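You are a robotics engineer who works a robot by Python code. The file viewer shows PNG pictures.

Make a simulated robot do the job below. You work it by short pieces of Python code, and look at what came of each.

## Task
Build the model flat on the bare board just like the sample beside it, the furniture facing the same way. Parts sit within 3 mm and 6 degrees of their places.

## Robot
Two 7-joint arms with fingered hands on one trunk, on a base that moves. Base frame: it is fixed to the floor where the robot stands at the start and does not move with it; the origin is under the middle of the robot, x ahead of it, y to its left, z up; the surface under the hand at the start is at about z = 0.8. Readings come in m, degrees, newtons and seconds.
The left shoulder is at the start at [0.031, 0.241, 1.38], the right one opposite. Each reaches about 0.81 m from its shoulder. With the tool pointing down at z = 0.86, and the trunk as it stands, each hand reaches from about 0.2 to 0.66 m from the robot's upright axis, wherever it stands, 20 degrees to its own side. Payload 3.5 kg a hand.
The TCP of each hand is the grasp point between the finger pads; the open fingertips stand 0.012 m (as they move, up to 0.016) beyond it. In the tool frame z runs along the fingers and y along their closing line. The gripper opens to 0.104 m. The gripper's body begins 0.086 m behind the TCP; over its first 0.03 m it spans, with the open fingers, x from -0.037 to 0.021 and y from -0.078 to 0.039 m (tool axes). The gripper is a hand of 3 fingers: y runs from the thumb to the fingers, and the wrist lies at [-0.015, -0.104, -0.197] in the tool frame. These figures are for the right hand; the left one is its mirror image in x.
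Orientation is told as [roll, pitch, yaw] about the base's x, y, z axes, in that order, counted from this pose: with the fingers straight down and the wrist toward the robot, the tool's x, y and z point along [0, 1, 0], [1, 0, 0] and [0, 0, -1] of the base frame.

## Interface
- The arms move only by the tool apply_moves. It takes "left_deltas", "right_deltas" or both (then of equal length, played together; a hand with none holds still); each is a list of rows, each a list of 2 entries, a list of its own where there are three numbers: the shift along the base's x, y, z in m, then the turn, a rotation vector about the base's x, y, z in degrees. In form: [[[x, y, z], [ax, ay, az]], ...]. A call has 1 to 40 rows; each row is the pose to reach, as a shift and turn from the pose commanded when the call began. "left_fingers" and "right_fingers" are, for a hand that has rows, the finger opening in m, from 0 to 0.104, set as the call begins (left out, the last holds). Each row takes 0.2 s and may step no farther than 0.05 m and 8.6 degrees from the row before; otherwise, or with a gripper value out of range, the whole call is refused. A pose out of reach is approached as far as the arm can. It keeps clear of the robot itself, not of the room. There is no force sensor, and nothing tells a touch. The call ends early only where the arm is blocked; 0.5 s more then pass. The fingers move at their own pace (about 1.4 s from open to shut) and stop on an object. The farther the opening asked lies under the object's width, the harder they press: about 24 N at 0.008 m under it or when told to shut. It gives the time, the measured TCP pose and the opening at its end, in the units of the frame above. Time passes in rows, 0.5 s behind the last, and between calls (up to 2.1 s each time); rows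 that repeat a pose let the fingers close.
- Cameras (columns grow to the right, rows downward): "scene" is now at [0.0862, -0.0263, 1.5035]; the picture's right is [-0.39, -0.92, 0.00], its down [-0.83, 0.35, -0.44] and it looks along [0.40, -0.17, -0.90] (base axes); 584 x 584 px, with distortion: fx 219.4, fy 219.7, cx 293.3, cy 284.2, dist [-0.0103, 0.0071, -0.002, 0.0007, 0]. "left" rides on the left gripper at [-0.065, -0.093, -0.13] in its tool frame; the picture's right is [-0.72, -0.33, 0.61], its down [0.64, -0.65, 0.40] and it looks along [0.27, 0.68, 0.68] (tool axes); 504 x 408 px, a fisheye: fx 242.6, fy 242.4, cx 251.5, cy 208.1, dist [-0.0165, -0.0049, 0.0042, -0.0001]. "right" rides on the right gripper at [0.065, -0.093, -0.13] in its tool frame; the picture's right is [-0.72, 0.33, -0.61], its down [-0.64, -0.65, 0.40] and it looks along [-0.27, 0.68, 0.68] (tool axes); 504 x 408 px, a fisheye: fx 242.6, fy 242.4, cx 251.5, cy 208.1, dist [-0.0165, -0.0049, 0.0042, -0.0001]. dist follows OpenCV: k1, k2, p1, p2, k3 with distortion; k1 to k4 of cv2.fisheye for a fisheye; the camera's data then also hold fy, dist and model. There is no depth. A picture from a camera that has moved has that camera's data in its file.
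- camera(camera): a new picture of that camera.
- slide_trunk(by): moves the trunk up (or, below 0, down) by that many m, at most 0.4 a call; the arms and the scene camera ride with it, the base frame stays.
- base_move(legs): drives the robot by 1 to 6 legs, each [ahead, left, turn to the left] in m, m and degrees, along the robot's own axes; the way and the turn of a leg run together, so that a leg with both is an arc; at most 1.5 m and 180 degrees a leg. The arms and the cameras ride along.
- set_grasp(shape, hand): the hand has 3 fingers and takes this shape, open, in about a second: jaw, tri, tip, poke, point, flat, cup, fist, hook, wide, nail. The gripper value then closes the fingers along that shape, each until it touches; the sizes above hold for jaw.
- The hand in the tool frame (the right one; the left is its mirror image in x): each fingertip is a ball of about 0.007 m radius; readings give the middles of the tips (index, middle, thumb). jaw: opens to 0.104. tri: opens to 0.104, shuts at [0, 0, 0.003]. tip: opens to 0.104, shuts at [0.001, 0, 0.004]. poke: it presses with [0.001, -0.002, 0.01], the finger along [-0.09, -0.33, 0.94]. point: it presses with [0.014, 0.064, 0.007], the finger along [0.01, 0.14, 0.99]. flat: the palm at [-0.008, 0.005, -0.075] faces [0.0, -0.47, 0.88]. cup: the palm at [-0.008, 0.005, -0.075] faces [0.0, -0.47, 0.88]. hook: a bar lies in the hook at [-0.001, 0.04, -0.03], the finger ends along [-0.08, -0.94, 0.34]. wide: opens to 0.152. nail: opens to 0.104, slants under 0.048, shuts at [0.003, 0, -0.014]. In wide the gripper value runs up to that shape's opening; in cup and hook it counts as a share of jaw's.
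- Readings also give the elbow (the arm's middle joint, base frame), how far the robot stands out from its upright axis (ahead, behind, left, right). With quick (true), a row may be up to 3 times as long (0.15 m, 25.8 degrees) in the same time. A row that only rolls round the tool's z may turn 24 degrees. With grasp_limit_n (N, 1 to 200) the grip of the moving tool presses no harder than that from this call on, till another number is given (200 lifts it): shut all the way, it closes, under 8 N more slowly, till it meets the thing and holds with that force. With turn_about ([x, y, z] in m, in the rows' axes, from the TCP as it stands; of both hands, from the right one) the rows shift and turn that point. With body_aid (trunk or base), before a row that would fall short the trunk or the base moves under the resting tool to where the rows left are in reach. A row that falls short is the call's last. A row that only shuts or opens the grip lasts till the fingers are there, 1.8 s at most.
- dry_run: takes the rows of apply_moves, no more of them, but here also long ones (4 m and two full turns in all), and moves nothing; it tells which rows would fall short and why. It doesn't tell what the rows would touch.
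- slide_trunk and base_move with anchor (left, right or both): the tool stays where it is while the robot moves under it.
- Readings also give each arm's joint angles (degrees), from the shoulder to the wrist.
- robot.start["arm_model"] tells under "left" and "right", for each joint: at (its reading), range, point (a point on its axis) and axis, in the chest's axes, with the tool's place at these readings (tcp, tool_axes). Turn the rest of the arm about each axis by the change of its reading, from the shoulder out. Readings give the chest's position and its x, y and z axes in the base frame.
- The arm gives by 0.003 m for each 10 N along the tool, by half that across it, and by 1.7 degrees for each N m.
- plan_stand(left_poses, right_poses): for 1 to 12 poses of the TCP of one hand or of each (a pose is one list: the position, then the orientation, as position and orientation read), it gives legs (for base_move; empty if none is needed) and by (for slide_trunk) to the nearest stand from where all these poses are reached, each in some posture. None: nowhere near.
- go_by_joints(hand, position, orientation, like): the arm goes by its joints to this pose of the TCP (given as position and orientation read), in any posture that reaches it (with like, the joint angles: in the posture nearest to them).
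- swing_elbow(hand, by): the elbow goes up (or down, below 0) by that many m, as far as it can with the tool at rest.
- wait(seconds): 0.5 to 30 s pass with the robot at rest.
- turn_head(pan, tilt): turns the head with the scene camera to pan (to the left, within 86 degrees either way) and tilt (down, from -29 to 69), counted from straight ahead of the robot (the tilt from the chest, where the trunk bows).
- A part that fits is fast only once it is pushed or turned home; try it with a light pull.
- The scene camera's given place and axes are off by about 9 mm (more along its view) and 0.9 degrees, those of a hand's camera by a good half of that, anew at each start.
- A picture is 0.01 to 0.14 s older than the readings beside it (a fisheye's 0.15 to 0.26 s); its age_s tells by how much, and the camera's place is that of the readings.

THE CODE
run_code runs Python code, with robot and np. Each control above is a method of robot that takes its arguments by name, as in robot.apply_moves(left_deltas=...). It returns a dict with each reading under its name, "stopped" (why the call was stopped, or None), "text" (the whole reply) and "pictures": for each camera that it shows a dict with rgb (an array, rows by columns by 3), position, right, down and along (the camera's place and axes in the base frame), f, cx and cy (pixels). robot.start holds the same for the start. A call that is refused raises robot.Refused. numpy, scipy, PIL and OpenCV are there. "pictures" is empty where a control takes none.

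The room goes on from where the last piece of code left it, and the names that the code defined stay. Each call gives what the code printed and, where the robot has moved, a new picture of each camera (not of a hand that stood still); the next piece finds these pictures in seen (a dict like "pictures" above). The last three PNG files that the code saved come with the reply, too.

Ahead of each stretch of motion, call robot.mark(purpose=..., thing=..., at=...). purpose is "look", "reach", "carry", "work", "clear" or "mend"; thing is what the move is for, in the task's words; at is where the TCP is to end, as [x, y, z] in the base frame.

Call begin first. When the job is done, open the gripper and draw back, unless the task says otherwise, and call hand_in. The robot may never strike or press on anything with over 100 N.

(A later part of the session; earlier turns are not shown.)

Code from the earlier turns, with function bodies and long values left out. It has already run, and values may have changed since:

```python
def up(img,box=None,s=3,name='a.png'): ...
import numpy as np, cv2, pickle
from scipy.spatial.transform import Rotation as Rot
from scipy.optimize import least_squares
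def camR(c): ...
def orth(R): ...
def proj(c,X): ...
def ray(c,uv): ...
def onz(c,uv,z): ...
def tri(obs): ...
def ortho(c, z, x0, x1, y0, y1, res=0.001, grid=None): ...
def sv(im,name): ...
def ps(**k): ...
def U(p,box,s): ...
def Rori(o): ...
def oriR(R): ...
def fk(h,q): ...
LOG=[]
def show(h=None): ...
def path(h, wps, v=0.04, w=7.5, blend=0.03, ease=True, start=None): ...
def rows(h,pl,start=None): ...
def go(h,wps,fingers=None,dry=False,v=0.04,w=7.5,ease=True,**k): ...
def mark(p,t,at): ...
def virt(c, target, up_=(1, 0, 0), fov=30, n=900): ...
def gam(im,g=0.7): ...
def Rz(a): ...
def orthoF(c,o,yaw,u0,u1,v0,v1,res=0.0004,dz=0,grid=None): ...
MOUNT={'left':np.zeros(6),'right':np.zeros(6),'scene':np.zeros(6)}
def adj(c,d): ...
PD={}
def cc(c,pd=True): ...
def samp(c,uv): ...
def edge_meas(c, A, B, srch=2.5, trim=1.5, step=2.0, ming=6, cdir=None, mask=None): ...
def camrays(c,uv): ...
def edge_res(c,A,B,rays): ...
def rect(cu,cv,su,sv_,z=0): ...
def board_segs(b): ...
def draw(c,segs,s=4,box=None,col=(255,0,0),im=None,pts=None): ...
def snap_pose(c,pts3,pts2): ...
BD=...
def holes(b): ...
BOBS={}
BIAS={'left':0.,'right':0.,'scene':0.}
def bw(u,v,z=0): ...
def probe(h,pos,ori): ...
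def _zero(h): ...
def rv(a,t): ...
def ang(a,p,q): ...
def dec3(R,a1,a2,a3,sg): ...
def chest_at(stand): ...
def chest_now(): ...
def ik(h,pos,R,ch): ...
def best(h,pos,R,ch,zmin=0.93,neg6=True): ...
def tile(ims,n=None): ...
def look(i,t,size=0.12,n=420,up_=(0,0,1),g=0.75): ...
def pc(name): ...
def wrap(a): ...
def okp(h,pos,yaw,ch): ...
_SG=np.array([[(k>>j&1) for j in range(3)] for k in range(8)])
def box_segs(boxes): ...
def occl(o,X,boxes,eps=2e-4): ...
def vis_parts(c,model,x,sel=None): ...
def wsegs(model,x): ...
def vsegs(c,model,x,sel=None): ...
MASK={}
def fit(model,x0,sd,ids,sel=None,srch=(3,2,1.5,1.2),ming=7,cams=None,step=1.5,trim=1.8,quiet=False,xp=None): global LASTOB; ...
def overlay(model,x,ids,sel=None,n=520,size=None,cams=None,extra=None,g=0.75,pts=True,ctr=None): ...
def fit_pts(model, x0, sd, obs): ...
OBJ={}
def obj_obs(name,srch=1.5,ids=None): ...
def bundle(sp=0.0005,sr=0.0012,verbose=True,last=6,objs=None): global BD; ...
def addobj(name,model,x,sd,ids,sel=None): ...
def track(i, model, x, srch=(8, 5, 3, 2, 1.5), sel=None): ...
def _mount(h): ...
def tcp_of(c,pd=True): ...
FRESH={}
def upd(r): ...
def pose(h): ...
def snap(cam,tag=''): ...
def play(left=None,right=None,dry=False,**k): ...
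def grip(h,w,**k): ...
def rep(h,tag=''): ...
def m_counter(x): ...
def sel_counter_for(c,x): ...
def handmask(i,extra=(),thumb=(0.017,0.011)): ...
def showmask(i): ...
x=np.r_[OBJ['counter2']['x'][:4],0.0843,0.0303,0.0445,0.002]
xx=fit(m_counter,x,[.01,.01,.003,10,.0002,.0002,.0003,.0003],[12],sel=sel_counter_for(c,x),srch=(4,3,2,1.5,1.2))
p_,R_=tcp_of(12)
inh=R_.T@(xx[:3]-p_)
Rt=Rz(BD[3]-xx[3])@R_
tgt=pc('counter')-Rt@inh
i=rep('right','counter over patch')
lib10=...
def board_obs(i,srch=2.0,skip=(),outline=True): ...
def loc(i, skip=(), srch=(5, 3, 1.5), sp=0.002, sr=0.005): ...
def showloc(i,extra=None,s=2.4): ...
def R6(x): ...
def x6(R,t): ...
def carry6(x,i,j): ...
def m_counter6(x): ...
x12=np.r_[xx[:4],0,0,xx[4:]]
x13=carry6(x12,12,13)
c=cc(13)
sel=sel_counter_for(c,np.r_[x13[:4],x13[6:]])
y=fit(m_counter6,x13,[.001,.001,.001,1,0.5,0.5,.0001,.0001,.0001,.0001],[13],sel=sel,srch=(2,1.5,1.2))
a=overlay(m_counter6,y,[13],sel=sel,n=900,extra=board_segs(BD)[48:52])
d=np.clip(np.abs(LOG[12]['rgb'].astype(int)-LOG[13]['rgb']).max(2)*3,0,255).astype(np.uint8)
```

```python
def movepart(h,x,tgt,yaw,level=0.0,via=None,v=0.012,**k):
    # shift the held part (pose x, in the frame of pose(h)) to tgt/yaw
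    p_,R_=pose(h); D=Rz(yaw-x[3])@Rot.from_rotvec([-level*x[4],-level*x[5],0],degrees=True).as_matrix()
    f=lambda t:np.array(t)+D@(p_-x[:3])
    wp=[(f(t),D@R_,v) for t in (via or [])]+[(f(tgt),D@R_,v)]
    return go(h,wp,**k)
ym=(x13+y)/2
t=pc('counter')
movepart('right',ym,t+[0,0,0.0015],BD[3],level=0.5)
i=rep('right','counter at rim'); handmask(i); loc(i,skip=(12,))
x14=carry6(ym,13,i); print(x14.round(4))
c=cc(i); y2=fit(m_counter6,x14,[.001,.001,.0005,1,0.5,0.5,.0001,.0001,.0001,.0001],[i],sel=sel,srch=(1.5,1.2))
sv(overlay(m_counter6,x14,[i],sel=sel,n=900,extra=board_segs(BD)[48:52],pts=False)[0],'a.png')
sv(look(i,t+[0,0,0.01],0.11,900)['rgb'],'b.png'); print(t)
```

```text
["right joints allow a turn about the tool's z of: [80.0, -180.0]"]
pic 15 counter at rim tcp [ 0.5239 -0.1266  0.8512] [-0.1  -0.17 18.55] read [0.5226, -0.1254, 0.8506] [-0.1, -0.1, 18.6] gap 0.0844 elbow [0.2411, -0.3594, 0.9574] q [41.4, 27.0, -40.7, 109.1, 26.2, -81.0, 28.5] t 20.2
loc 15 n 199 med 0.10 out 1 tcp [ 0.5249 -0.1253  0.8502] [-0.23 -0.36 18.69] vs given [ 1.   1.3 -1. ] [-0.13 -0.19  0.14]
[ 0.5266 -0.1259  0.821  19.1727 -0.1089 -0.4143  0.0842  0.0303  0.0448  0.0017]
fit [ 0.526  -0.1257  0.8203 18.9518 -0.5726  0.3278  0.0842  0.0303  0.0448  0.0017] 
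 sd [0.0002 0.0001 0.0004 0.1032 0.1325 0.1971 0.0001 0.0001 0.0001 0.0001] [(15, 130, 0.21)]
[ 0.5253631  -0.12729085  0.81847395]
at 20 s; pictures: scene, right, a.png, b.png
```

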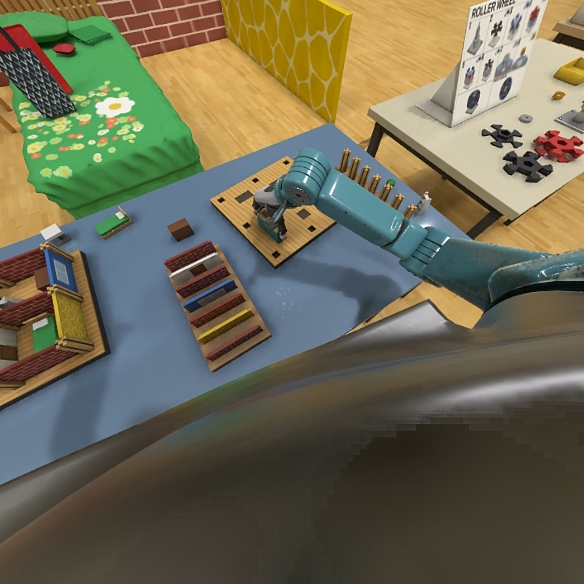

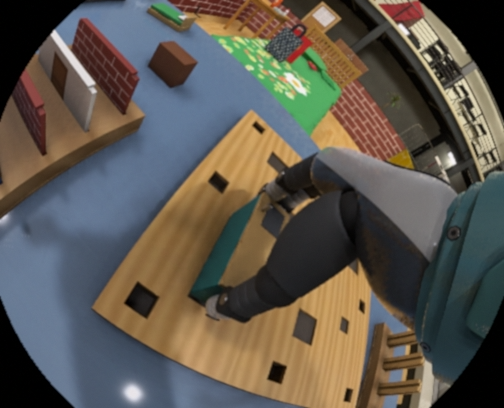

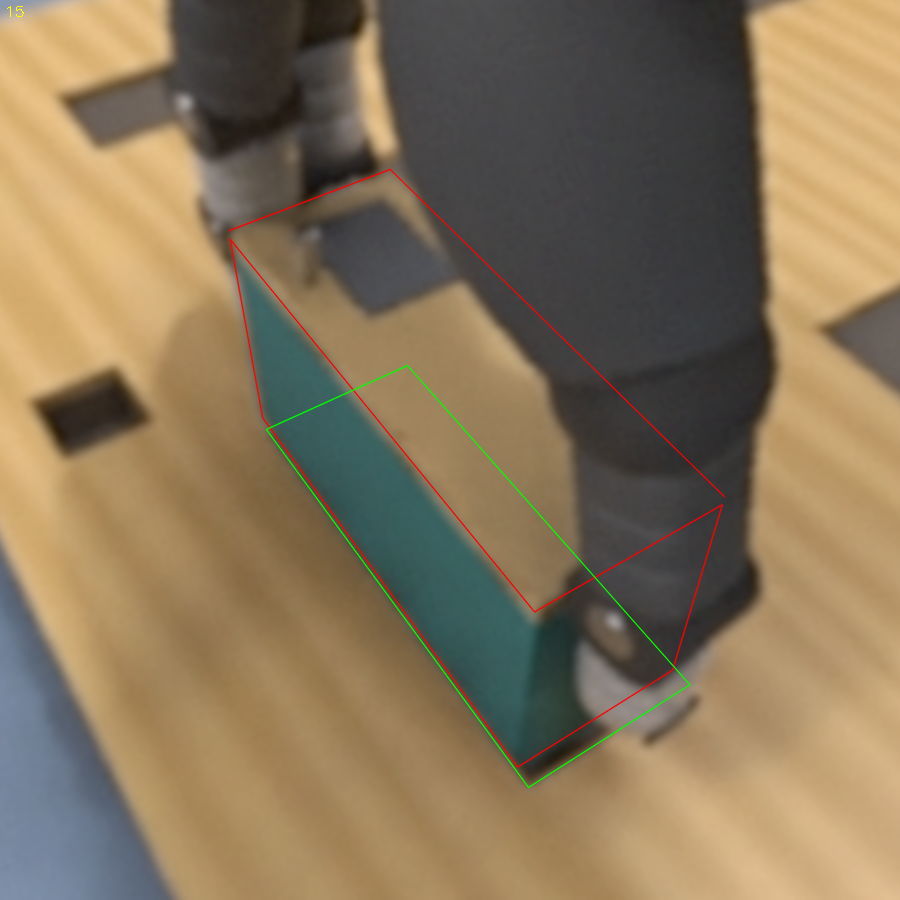

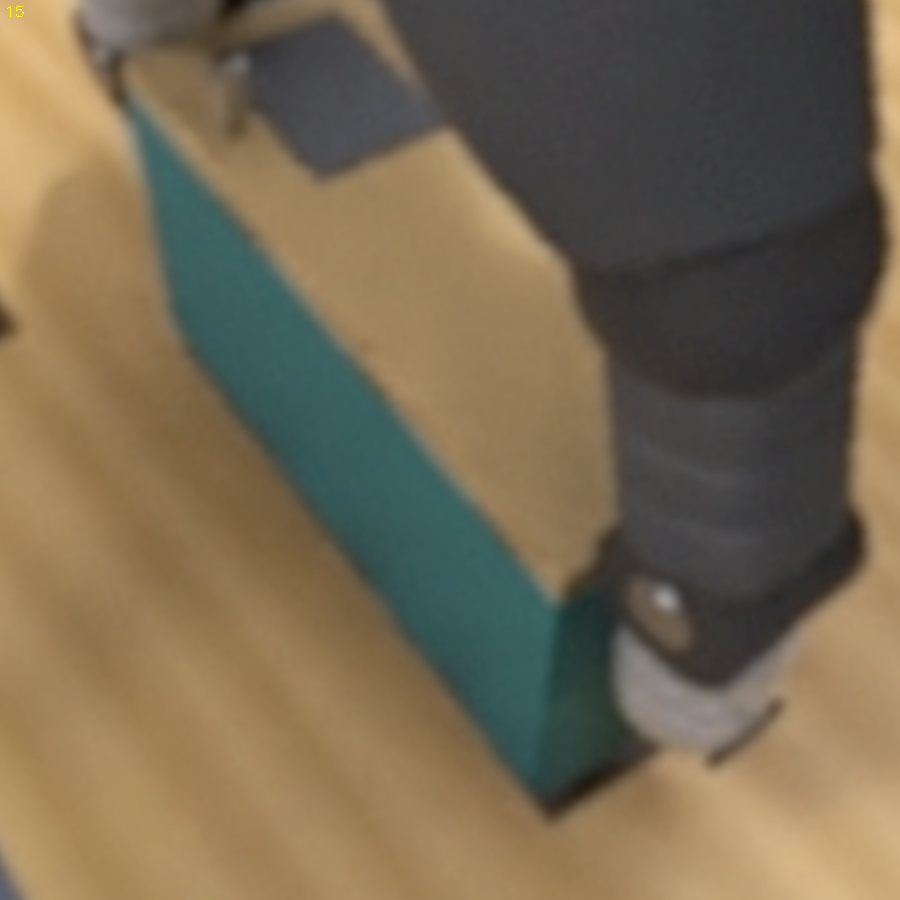

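```python
ym=(x14+y2)/2
movepart('right',ym,t+[0,0,-0.003],BD[3],via=[t+[0,0,0.0012]],v=0.0022,ease=False)
i=rep('right','counter in'); handmask(i); loc(i,skip=(12,))
x15=carry6(ym,15,i); print(x15.round(4))
c=cc(i); y3=fit(m_counter6,x15,[.001,.001,.001,1,0.5,0.5,.0001,.0001,.0001,.0001],[i],sel=sel,srch=(1.5,1.2))
sv(overlay(m_counter6,x15,[i],sel=sel,n=900,extra=board_segs(BD)[48:52],pts=False)[0],'a.png')
sv(look(i,t+[0,0,0.01],0.11,900)['rgb'],'b.png'); print(t)
```

```text
["right joints allow a turn about the tool's z of: [80.0, -180.0]"]
pic 16 counter in tcp [ 0.523  -0.1291  0.847 ] [-0.02 -0.16 18.61] read [0.5221, -0.1281, 0.8474] [-0.1, -0.1, 18.6] gap 0.0844 elbow [0.2379, -0.3606, 0.9528] q [40.9, 27.3, -40.7, 109.0, 26.0, -80.3, 28.3] t 21.1
loc 16 n 199 med 0.10 out 0 tcp [ 0.5241 -0.1269  0.845 ] [-0.22 -0.37 18.74] vs given [ 1.1  2.1 -2. ] [-0.2  -0.21  0.13]
[ 0.5255 -0.1274  0.8154 19.1122 -0.3298 -0.047   0.0842  0.0303  0.0448  0.0017]
fit [ 0.526  -0.1277  0.8149 19.1152 -0.9636 -0.2368  0.0842  0.0303  0.0448  0.0017] 
 sd [0.0003 0.0001 0.0006 0.1011 0.1337 0.1876 0.0001 0.0001 0.0001 0.0001] [(16, 131, 0.13)]
[ 0.5253631  -0.12729085  0.81847395]
at 21 s; pictures: scene, right, a.png, b.png
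```

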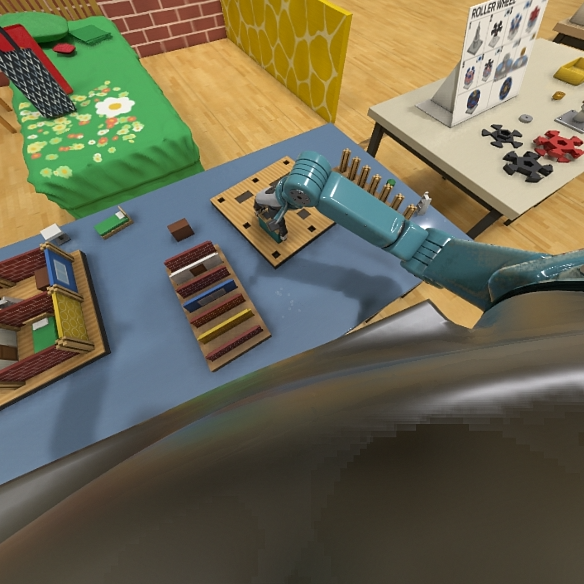

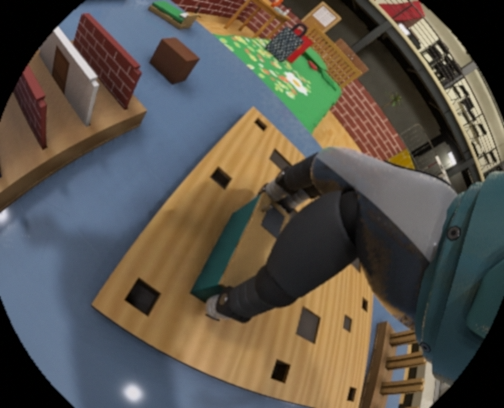

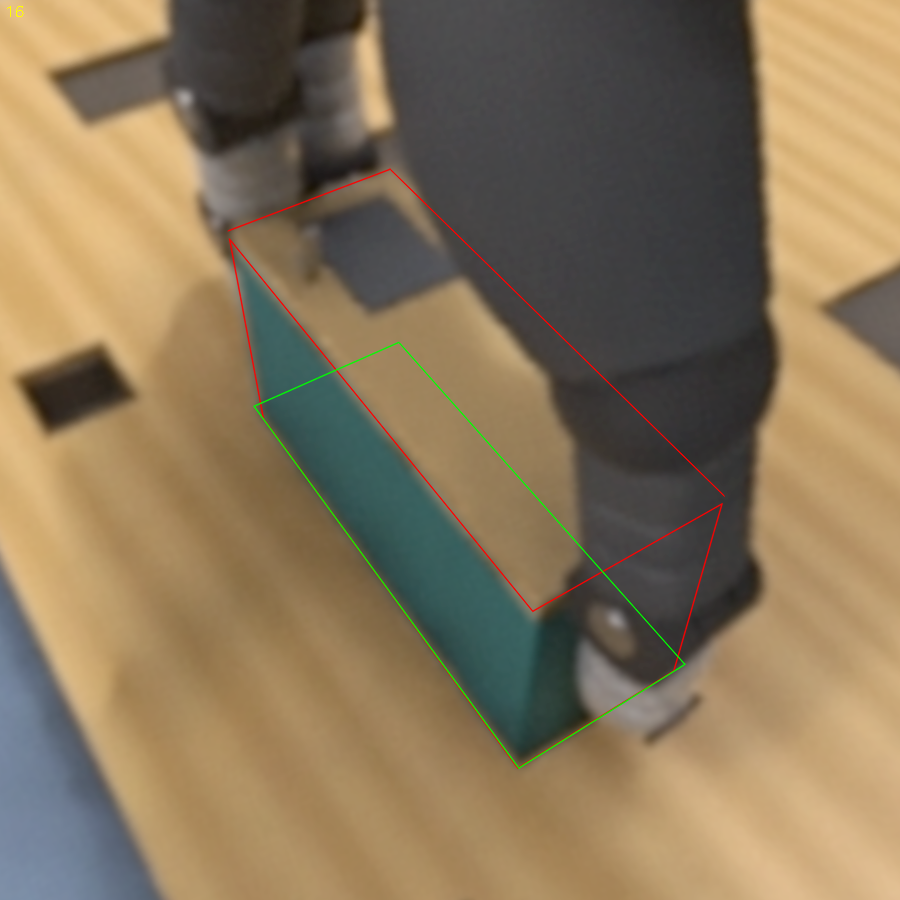

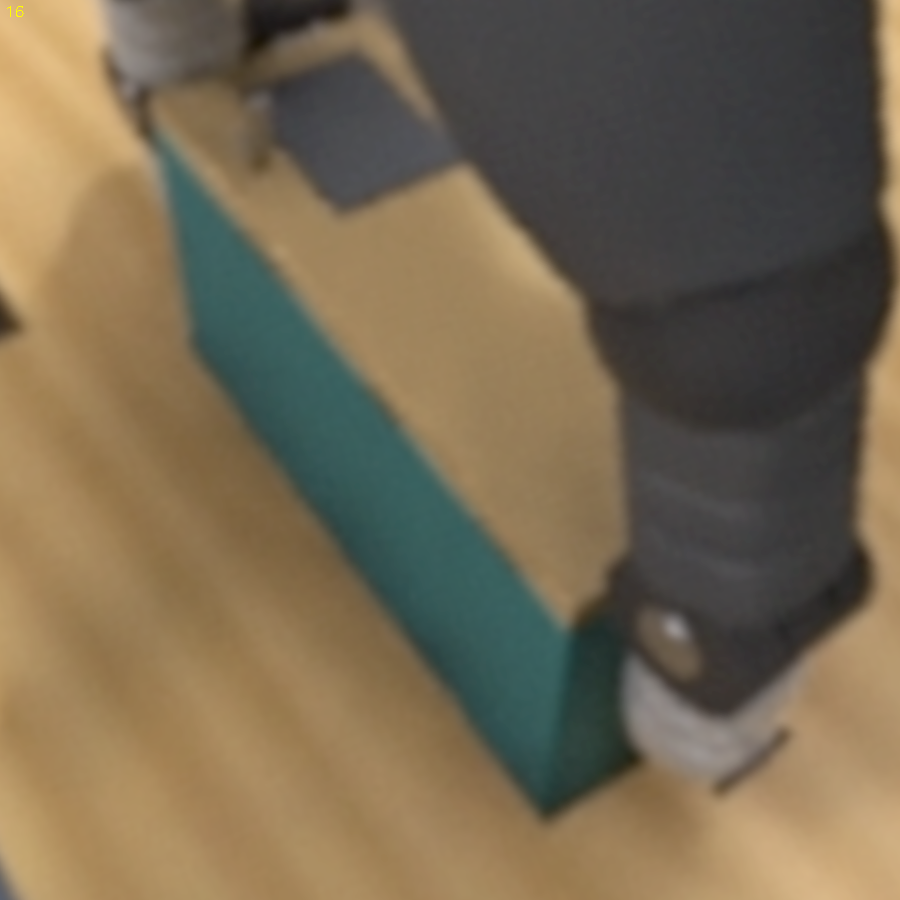

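```python
p_,R_=pose('right')
mark('clear','kitchen counter',[0.50,-0.22,0.96])
grip('right',0.104)
go('right',[(p_+[0,0,0.045],None,0.025),([0.50,-0.22,0.96],[0,0,10])])
i=rep('right','counter left'); s=snap('scene','counter left')
handmask(i); loc(i,skip=(12,))
x=y3.copy(); sel=sel_counter_for(cc(i),np.r_[x[:4],x[6:]])
sel2=lambda k,A,B:sel(k,A,B) and max(A[2],B[2])>0.001
y4=fit(m_counter6,x,[.002,.002,.002,1,0.5,0.5,.0001,.0001,.0001,.0001],[i],sel=sel2,srch=(2,1.5,1.2))
sv(showloc(i,vsegs(cc(i),m_counter6,y4,sel2)),'a.png')
for k,uv in ((8,(238.5,69.5)),(10,(222,54)),(12,(266,35))): pass
print(tri([(cc(8),np.array([238.3,69.6])),(cc(10),np.array([222,54.])),(cc(12),np.array([266,35.]))]))
sv(tile([cv2.resize(LOG[k]['rgb'][:200,100:470],None,fx=2,fy=2,interpolation=cv2.INTER_CUBIC) for k in(8,10,12)],1),'b.png')
```

```text
["right joints allow a turn about the tool's z of: [80.0, -180.0]"]
["right joints allow a turn about the tool's z of: [120.0, -210.0]"]
pic 17 counter left tcp [ 0.4971 -0.2211  0.9621] [ 0.12 -0.14 10.27] read [0.4963, -0.2208, 0.9636] [0.1, -0.1, 10.2] gap 0.1032 elbow [0.2368, -0.4193, 0.9977] q [45.2, 38.6, -25.4, 123.8, 40.1, -98.2, 32.5] t 24.5
loc 17 n 268 med 0.08 out 0 tcp [ 0.5    -0.2176  0.9597] [ 0.12 -0.19 10.31] vs given [ 3.   3.4 -2.4] [ 0.   -0.05  0.04]
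fit [ 0.5249 -0.1273  0.8142 19.4963 -0.2409 -0.0797  0.0842  0.0302  0.0448  0.0017] 
 sd [0.0005 0.0003 0.0007 0.1028 0.2881 0.3087 0.0001 0.0001 0.0001 0.0001] [(17, 199, 0.11)]
(array([ 0.17295566, -0.12841872,  0.926072  ]), [array([-5.5, -0.8]), array([ 7.7, 11.3]), array([  0.2, -10.6])])
at 25 s; pictures: scene, right, a.png, b.png
```

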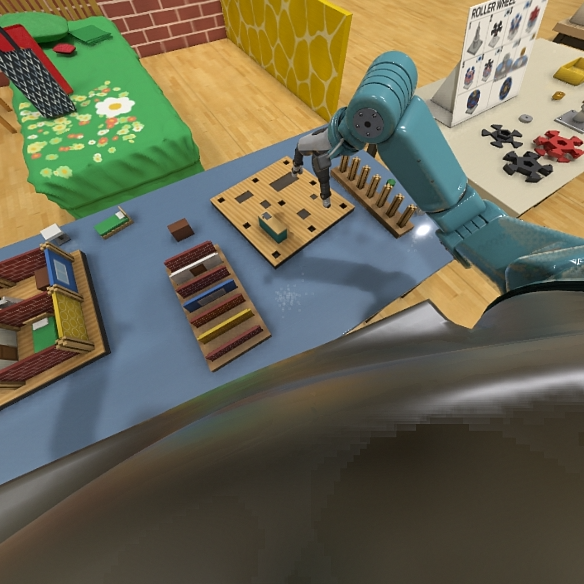

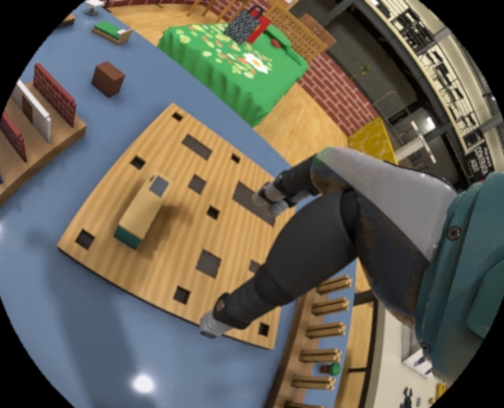

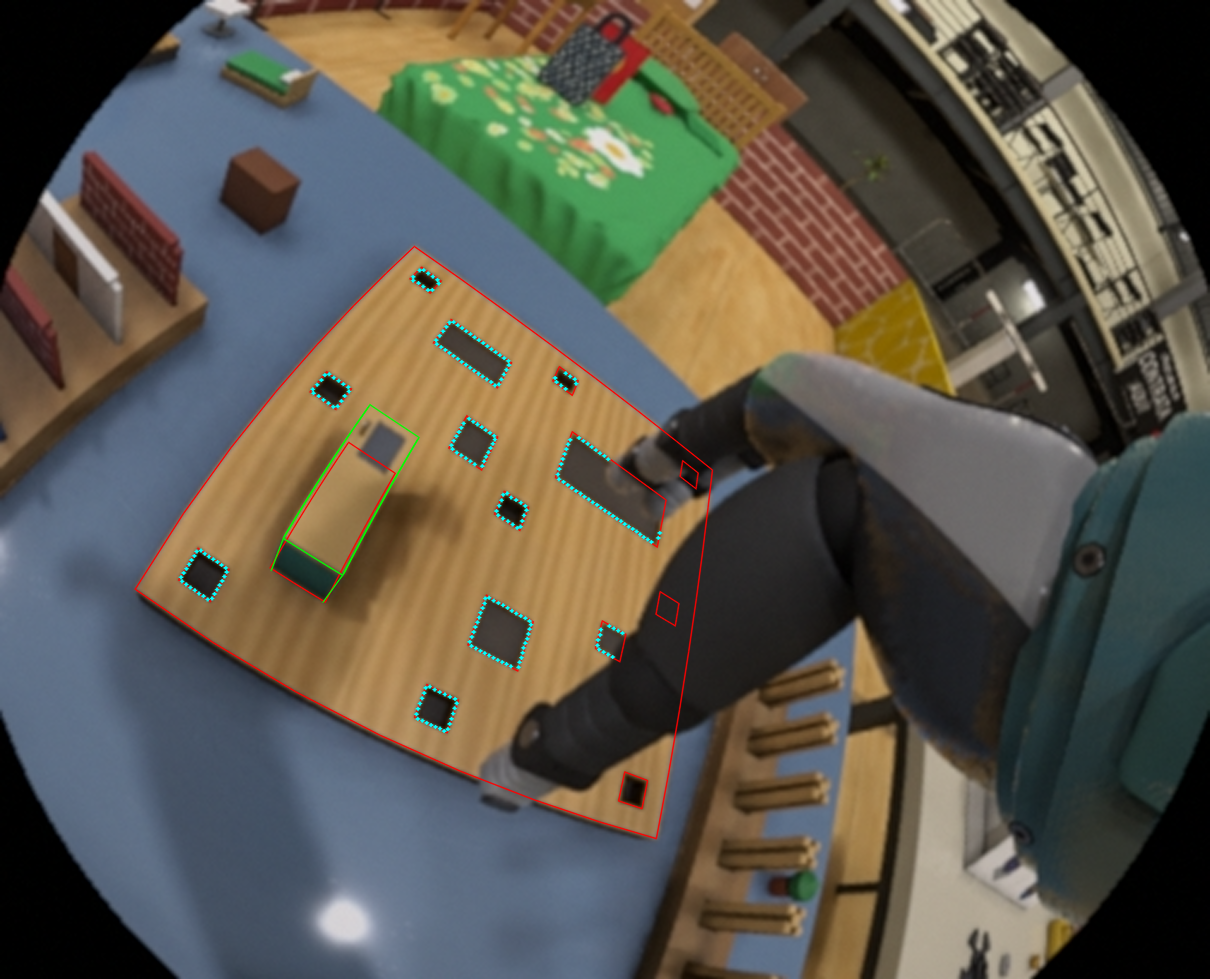

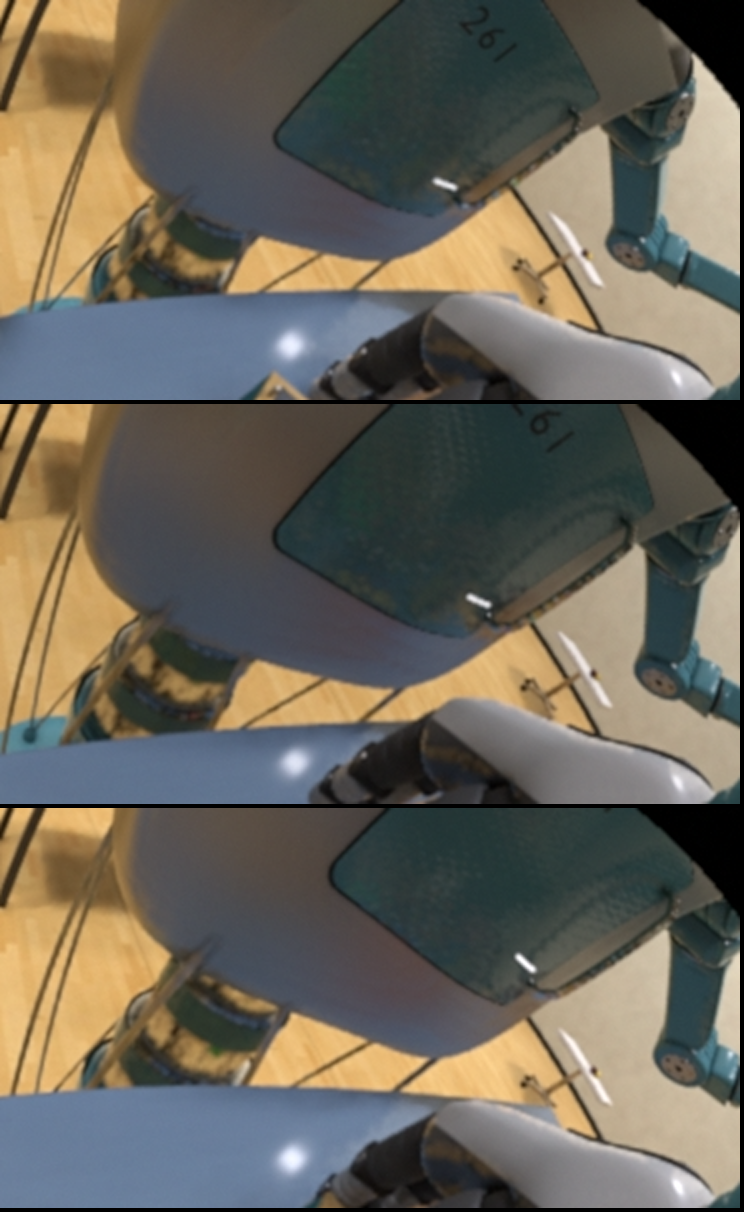

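```python
X,e=tri([(cc(8),np.array([237.5,68.5])),(cc(10),np.array([237.5,67.5])),(cc(12),np.array([265.5,33.5]))]); print('panel corner',X.round(3),e)
def T3(a,b,c): return tri([(cc(8),np.array(a)/2+[99.75,0]),(cc(10),(np.array(b)-[0,404])/2+[99.75,0]),(cc(12),(np.array(c)-[0,808])/2+[99.75,0])])
print('handle',T3((462,203),(492,618),(535,990)))
print('rod top',T3((190,195),(168,607),(213,943)))
for k,pts in ((12,[(140,920),(200,965),(290,1012),(420,1055),(480,1045)]),):
    for q in pts:
        uv=(np.array(q)-[0,808])/2+[99.75,0]; r_=ray(cc(k),uv)[0]; o=cc(k)['position']
        print(q,[(o+r_*(x_-o[0])/r_[0]).round(3) for x_ in(0.15,0.08,0.0)])
del OBJ['counter2']; del OBJ['counter']
bundle(sp=0.0015,sr=0.003,last=12)
```

```text
panel corner [ 0.138 -0.097  0.91 ] [array([0.1, 0.2]), array([-0.5, -0.6]), array([0.4, 0.4])]
handle (array([0.14134355, 0.0939791 , 0.93302503]), [array([-0.2, -1.1]), array([0.5, 1.8]), array([-0.3, -0.5])])
rod top (array([ 0.14840217, -0.13037319,  0.85685004]), [array([ 0.5, -0.7]), array([-0.5,  0.7]), array([-0.1,  0.2])])
(140, 920) [array([ 0.15 , -0.168,  0.859]), array([ 0.08 , -0.143,  0.819]), array([ 0.   , -0.113,  0.774])]
(200, 965) [array([ 0.15 , -0.13 ,  0.844]), array([ 0.08 , -0.089,  0.799]), array([ 0.   , -0.042,  0.747])]
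(290, 1012) [array([ 0.15 , -0.065,  0.833]), array([0.08 , 0.002, 0.783]), array([0.   , 0.078, 0.726])]
(420, 1055) [array([0.15 , 0.058, 0.837]), array([0.08 , 0.172, 0.789]), array([0.   , 0.303, 0.735])]
(480, 1045) [array([0.15, 0.1 , 0.87]), array([0.08 , 0.231, 0.835]), array([0.   , 0.381, 0.795])]
0 scene start 119 med 0.04 dW [-0.1   0.05  0.21] [ 0.    0.02 -0.02]
1 left start 258 med 0.07 dW [ 0.72 -0.1  -0.71] [-0.06  0.1  -0.02]
2 right start 234 med 0.08 dW [-0.52 -0.13 -0.07] [-0.08  0.06  0.05]
5 right low1 242 med 0.05 dW [-0.62 -0.93  2.  ] [ 0.   -0.04  0.1 ]
6 scene low1 167 med 0.04 dW [-0.11  0.05  0.02] [-0.01  0.    0.02]
8 right counter hover 62 med 0.06 dW [ 0.26 -1.14 -1.04] [-0.06  0.2  -0.38]
9 scene counter hover 140 med 0.04 dW [-0.08 -0.11  0.16] [-0.    0.01  0.03]
10 right counter near 11 med 0.05 dW [0.03 1.29 0.92] [ 0.08 -0.03  0.04]
13 right counter over patch 193 med 0.07 dW [-1.06 -1.22  0.13] [0.   0.09 0.03]
15 right counter at rim 199 med 0.07 dW [-0.23 -0.42  0.43] [-0.01 -0.05  0.08]
16 right counter in 199 med 0.07 dW [-0.24  0.54 -0.64] [-0.06 -0.08  0.08]
17 right counter left 268 med 0.07 dW [ 1.98  2.11 -1.39] [ 0.08  0.07 -0.01]
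board [ 0.61466 -0.18998  0.82106 19.14756  0.13007  0.01867] sd [0.00131 0.00123 0.00312 0.2094  0.00054 0.0001 ] bias [-0.16 -0.36 -0.1 ]
left [ 1.95 -1.78  6.71] [-0.198  0.609 -0.013] sd [2.24 1.96 2.27] [0.203 0.187 0.206]
right [ 0.51  3.78 -4.83] [0.327 0.152 0.343] sd [1.84 1.34 1.98] [0.141 0.107 0.154]
scene [  2.59   1.34 -10.05] [-0.334  0.114 -0.564] sd [1.89 2.01 2.96] [0.134 0.155 0.213]
at 25 s; pictures: none, as the robot has not moved
```

```python
sil={8:[(115,60),(117,130),(135,178),(160,196),(255,235),(320,254),(370,260),(420,245),(465,212)],
 10:[(83,460),(78,510),(95,570),(135,608),(250,657),(330,680),(385,687),(430,676),(480,642)],
 12:[(112,850),(128,905),(170,950),(290,1010),(370,1043),(425,1056),(475,1045),(525,1012)]}
offs={8:0,10:404,12:808}
c0,C=np.array(LOG[10]['st']['chest position']),orth(np.array(LOG[10]['st']['chest axes']).T)
RS=[(C.T@(cc(k)['position']-c0),C.T@ray(cc(k),(np.array(q)-[0,offs[k]])/2+[99.75,-.25])[0]) for k in sil for q in sil[k]]
def sdf(X,p):
    a,b,h,r=p; q=np.stack([np.abs(X[:,0])-(a-r),np.abs(X[:,1])-(b-r),-X[:,2]-(h-r)],1)
    return np.linalg.norm(np.maximum(q,0),axis=1)+np.minimum(q.max(1),0)-r
ts=np.linspace(0.1,0.7,400)[:,None]
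SP=(np.array([[0.138,-0.097,0.91],[0.141,0.094,0.933]])-c0)@C
f=lambda p:np.r_[[sdf(o+d*ts,p).min() for o,d in RS],sdf(SP,p)*2]
r_=least_squares(f,[0.12,0.16,0.37,0.06]); print(r_.x.round(3),np.abs(r_.fun).max().round(4),SP.round(3))
g=np.stack(np.meshgrid(np.arange(-.2,.25,.005),np.arange(0,.25,.005),np.arange(-.45,-.1,.005)),-1).reshape(-1,3)
g=g[sdf(g,r_.x)<0]@C.T+c0; rad=np.hypot(g[:,0],g[:,1])
for z in(0.805,0.82,0.84,0.86,0.88,0.92,1.0): print(z,rad[g[:,2]<z].max().round(3) if (g[:,2]<z).any() else None)
print(g[:,2].min())
for i,pts in((8,[(10,177),(110,157),(200,147)]),(12,[(10,155),(100,144),(220,139),(300,142)])):
    X=onz(cc(i),pts,0.80); print((X@np.array([np.cos(np.radians(9.5)),np.sin(np.radians(9.5)),0])).round(3),X[:,1].round(2))
```

```text
[0.127 0.171 0.395 0.081] 0.011 [[ 0.124 -0.097 -0.256]
 [ 0.123  0.094 -0.233]]
0.805 0.158
0.82 0.17
0.84 0.181
0.86 0.184
0.88 0.186
0.92 0.19
1.0 0.197
0.7845999328256837
[0.169 0.166 0.163] [-0.35 -0.23 -0.1 ]
[0.165 0.166 0.166 0.165] [-0.29 -0.21 -0.09  0.08]
at 25 s; pictures: none, as the robot has not moved
```

```python
nT=np.array([np.cos(np.radians(9.5)),np.sin(np.radians(9.5))]); tT=np.array([-nT[1],nT[0]])
def stand(fw,side,hd,tr): q=nT*fw+tT*side; return (q[0],q[1],hd,tr)
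res=[]
for fw in(0,0.03):
  for side in np.arange(-0.1,0.151,0.05):
    for hd in(-40,-50,-60,-70):
        s=stand(fw,side,hd,-0.14); ch=chest_at(s)
        m=[okp('left',[0.738,0.432,0.835],25,ch),okp('left',pc('table')+[0,0,0.035],-71,ch),okp('left',[0.726,0.287,0.812],114,ch),okp('left',pc('bed')+[0,0,0.01],-71,ch),okp('left',[0.626,0.112,0.83],100,ch),okp('left',pc('cabinet')+[0,0,0.03],-71,ch)]
        res.append((round(min(m)),fw,round(side,2),hd,np.round(m)))
res.sort(key=lambda r:-r[0])
for r_ in res[:12]: print(r_)
```

```text
(30, 0.03, np.float64(0.05), -70, array([43., 35., 30., 69., 31., 51.]))
(28, 0.03, np.float64(0.1), -70, array([49., 44., 29., 45., 28., 57.]))
(26, 0.03, np.float64(0.0), -60, array([42., 34., 28., 70., 26., 51.]))
(23, 0.03, np.float64(0.05), -60, array([53., 43., 29., 48., 23., 56.]))
(21, 0.03, np.float64(0.0), -70, array([21., 27., 25., 63., 32., 47.]))
(20, 0.03, np.float64(-0.05), -50, array([32., 34., 20., 70., 21., 53.]))
(19, 0.03, np.float64(0.0), -50, array([55., 43., 21., 47., 19., 58.]))
(17, 0.03, np.float64(0.1), -60, array([51., 54., 25., 17., 21., 63.]))
(16, 0.03, np.float64(-0.05), -60, array([16., 26., 23., 63., 28., 48.]))
(16, 0.03, np.float64(0.05), -50, array([54., 53., 18., 16., 17., 65.]))
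(13, 0.03, np.float64(0.15), -70, array([49., 55., 25., 13., 28., 64.]))
(7, 0.03, np.float64(-0.05), -40, array([38., 44.,  7., 41., 14., 61.]))
at 25 s; pictures: none, as the robot has not moved
```

```python
FRESH.pop('left',None)
mark('reach','white table',[0.738,0.432,0.835])
go('left',[([0.625,0.54,0.96],[0,0,20])])
i=rep('left','over sample ladder')
up(LOG[i]['rgb'],None,2.5,'a.png')
sv(tile([look(i,[0.535,0.475,0.84],0.09,600,up_=(1,0.16,0),g=0.9)['rgb'],look(i,[0.738,0.432,0.82],0.09,600,g=1)['rgb']]),'b.png')
```

```text
["left joints allow a turn about the tool's z of: [40.0, -70.0]"]
pic 19 over sample ladder tcp [0.6241 0.5411 0.9596] [-0.11 -0.1  19.68] read [0.6228, 0.5406, 0.9605] [-0.1, -0.1, 19.6] gap 0.1034 elbow [0.2618, 0.4507, 1.0737] q [62.1, 46.1, -16.6, 61.7, 37.9, -75.5, 8.9] t 26.2
at 26 s; pictures: scene, left, a.png, b.png
```

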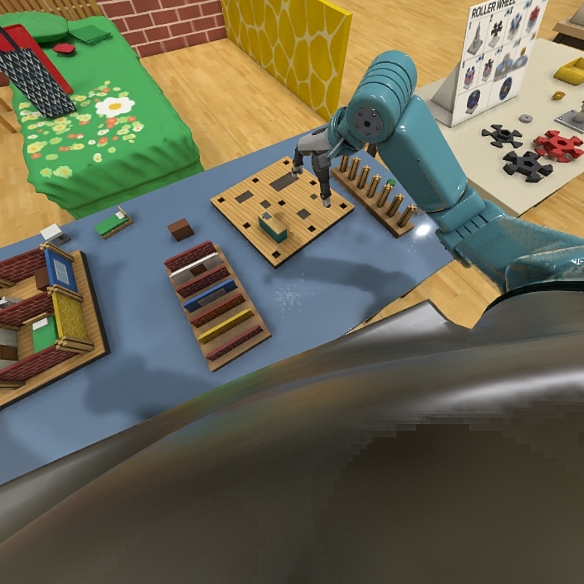

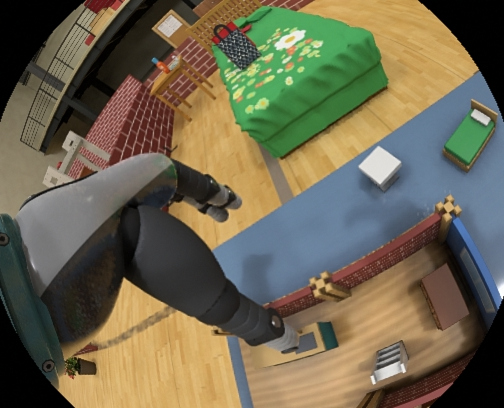

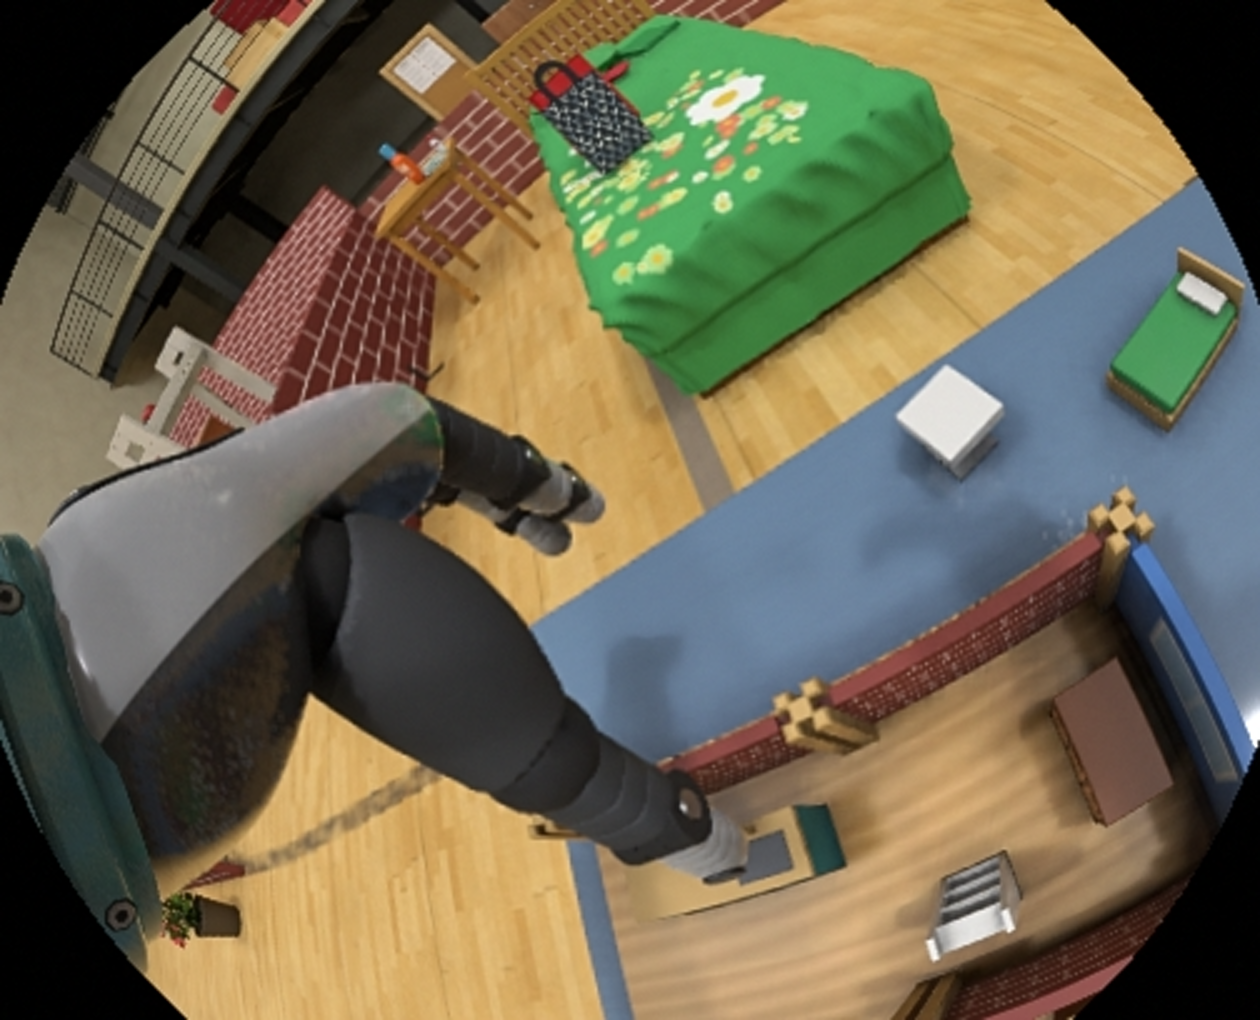

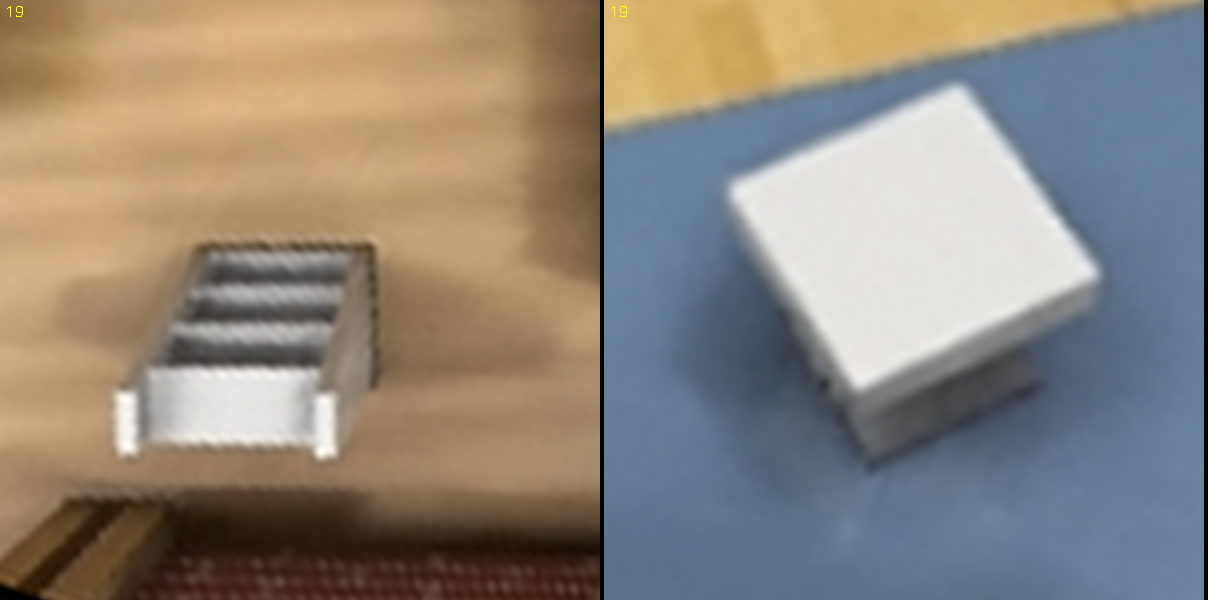

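```python
v19=look(19,[0.535,0.475,0.84],0.09,600,up_=(1,0.16,0),g=0.9)
v3=look(3,[0.535,0.475,0.85],0.09,600,up_=(1,0.16,0),g=0.9)
v1=look(1,[0.535,0.475,0.85],0.09,600,g=0.9)
sv(tile([v3['rgb'],v1['rgb']]),'a.png')
print(onz(v19,[(200,245),(375,245),(377,385)],0.82).round(4))
def m_table(x): # pose6, top w, H, top thick, base w, base thick
    w,H,t,b,bt=x[6:11]; return R6(x),np.array(x[:3]),[([-w/2,-w/2,H-t],[w/2,w/2,H]),([-b/2,-b/2,0],[b/2,b/2,bt]),([-.004,-.004,bt],[.004,.004,H-t])]
sv(tile([look(i,[0.738,0.432,0.82],0.08,400,g=1)['rgb'] for i in (19,3,6,17)]+[look(i,[0.726,0.287,0.81],0.13,400,g=0.8)['rgb'] for i in (19,3,6,13)],4),'b.png')
```

```text
[[0.5387 0.4946 0.82  ]
 [0.5435 0.4664 0.82  ]
 [0.5211 0.4624 0.82  ]]
at 26 s; pictures: a.png, b.png
```

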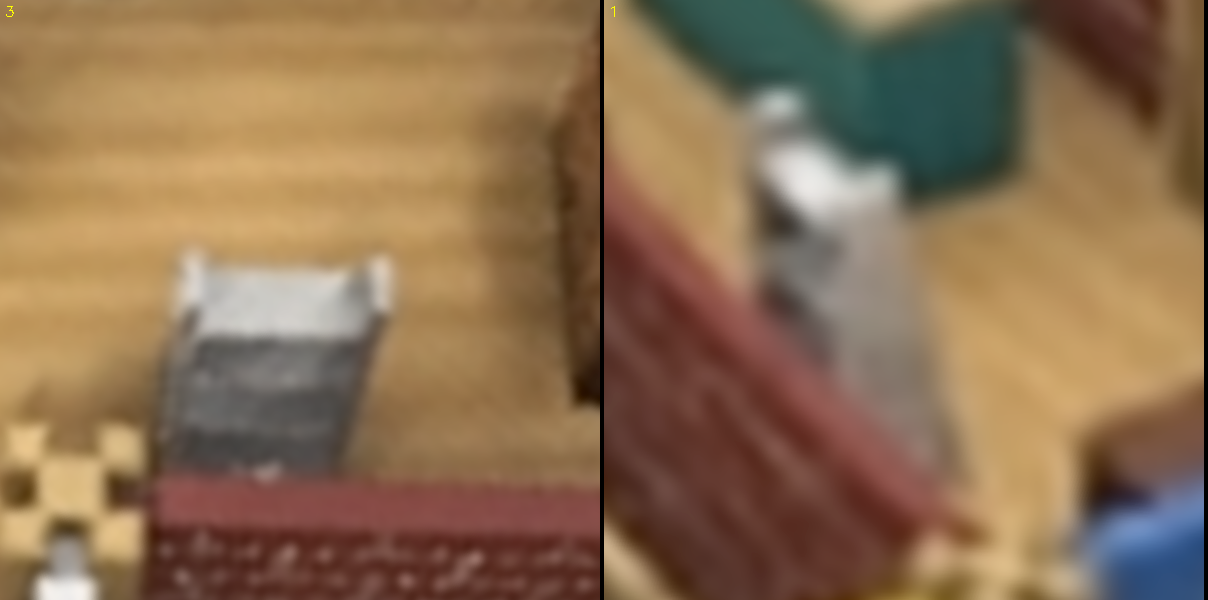

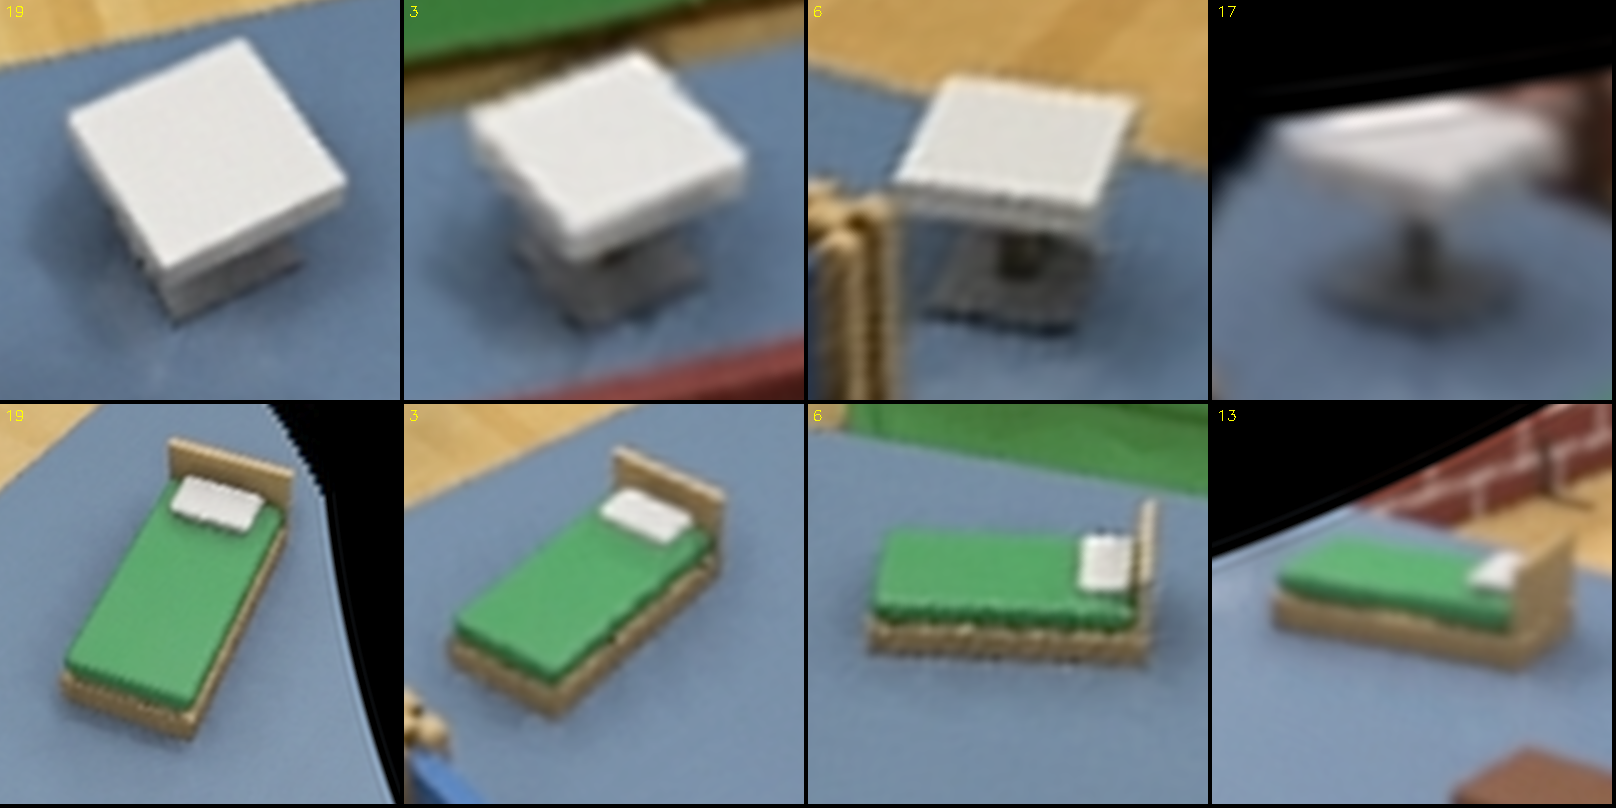

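```python
A,e=tri([(v19,np.array([325,425.])),(v3,np.array([378,283.])),(v1,np.array([266,185.]))]); print(A.round(4),e)
B,e=tri([(v19,np.array([125,422.])),(v3,np.array([192,282.])),(v1,np.array([171,103.]))]); print(B.round(4),e)
q=onz(v19,[(200,245),(375,245),(377,385)],0.82); ctr=(q[0]+q[2])/2; a_=(q[1]-q[2])/np.linalg.norm(q[1]-q[2]); print('foot centre',ctr,'top offset along sample far',((A+B)/2-ctr)@a_)
V={i:look(i,[0.738,0.432,0.82],0.08,400,g=1) for i in (19,3,6)}
o=[(V[19],k,np.array(p_,float)) for k,p_ in[(7,(68,118)),(5,(243,38)),(4,(347,180)),(6,(163,272)),(10,(177,322)),(8,(304,263))]]
o+=[(V[3],k,np.array(p_,float)-[404,0]) for k,p_ in[(7,(468,118)),(5,(638,52)),(4,(747,155)),(6,(572,232)),(10,(590,330)),(8,(703,283))]]
o+=[(V[6],k,np.array(p_,float)-[808,0]) for k,p_ in[(7,(952,74)),(5,(1138,98)),(4,(1098,205)),(6,(895,180)),(10,(920,322)),(8,(1078,332))]]
def fit_pts(model,x0,sd,obs,s=3.0):
    x0=np.array(x0,float); sd=np.array(sd,float)
    def e(y):
        R,t,b=model(x0+y*sd); V=np.concatenate([np.where(_SG,np.array(hi),np.array(lo)) for lo,hi in b])@R.T+t
        return np.concatenate([(proj(c,V[k])[0]-uv) for c,k,uv in obs])
    y=least_squares(lambda y:np.r_[e(y)/s,y],np.zeros(len(x0))).x; print('pts rms',np.sqrt(np.mean(e(y)**2)).round(1)); return x0+y*sd
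xt=fit_pts(m_table,[0.738,0.432,0.80,22,0,0,0.04,0.04,0.006,0.030,0.003],[.01,.01,.003,10,.01,.01,.01,.01,.001,.001,.001],o); print(xt.round(4))
V={i:look(i,[0.726,0.287,0.81],0.13,400,g=1) for i in (19,3,6)}
def m_bed(x): # pose6 (x axis toward headboard), L, W, frame h, mattress top, inset, head h, head t
    L,W,h1,h2,ins,hh,ht=x[6:13]
    return R6(x),np.array(x[:3]),[([-L/2,-W/2,0],[L/2,W/2,h1]),([-L/2+ins,-W/2+ins,h1],[L/2-ht,W/2-ins,h2]),([L/2-ht,-W/2,h1],[L/2,W/2,hh])]
o=[(V[19],k,np.array(p_,float)-[0,404]) for k,p_ in[(2,(62,695)),(0,(192,741)),(14,(66,657)),(12,(188,698)),(23,(170,439)),(21,(293,471))]]
o+=[(V[3],k,np.array(p_,float)-[404,404]) for k,p_ in[(2,(452,667)),(0,(558,716)),(1,(722,572)),(14,(456,618)),(12,(555,665)),(23,(620,448)),(21,(724,495))]]
o+=[(V[6],k,np.array(p_,float)-[808,404]) for k,p_ in[(0,(868,655)),(1,(1143,664)),(14,(886,532)),(12,(872,600)),(23,(1156,500))]]
xb=fit_pts(m_bed,[0.726,0.287,0.80,-66,0,0,0.09,0.044,0.01,0.018,0.001,0.035,0.004],[.01,.01,.003,10,.01,.01,.001,.001,.002,.005,.001,.01,.001],o); print(xb.round(4))
sv(tile(overlay(m_table,xt,[19,3,6],n=420,pts=False)+overlay(m_bed,xb,[19,3,6],n=420,pts=False),3),'a.png')
```

```text
[0.5248 0.4652 0.8794] [array([ 0.9, -3.7]), array([ 2.1, -3.1]), array([-6.3,  1.2])]
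[0.5201 0.4905 0.8791] [array([2., 0.]), array([-0.5, -5.5]), array([-4.3,  2.4])]
foot centre [0.52991237 0.478481   0.82      ] top offset along sample far -0.007456651934602584
pts rms 3.6
[ 0.7407  0.4308  0.7991 24.0148 -0.0002 -0.      0.04    0.0346  0.006   0.0299  0.003 ]
pts rms 2.2
[  0.7326   0.2886   0.7998 -66.363   -0.0001   0.0001   0.0897   0.0436   0.01     0.0192   0.0019   0.0338   0.004 ]
at 26 s; pictures: a.png
```

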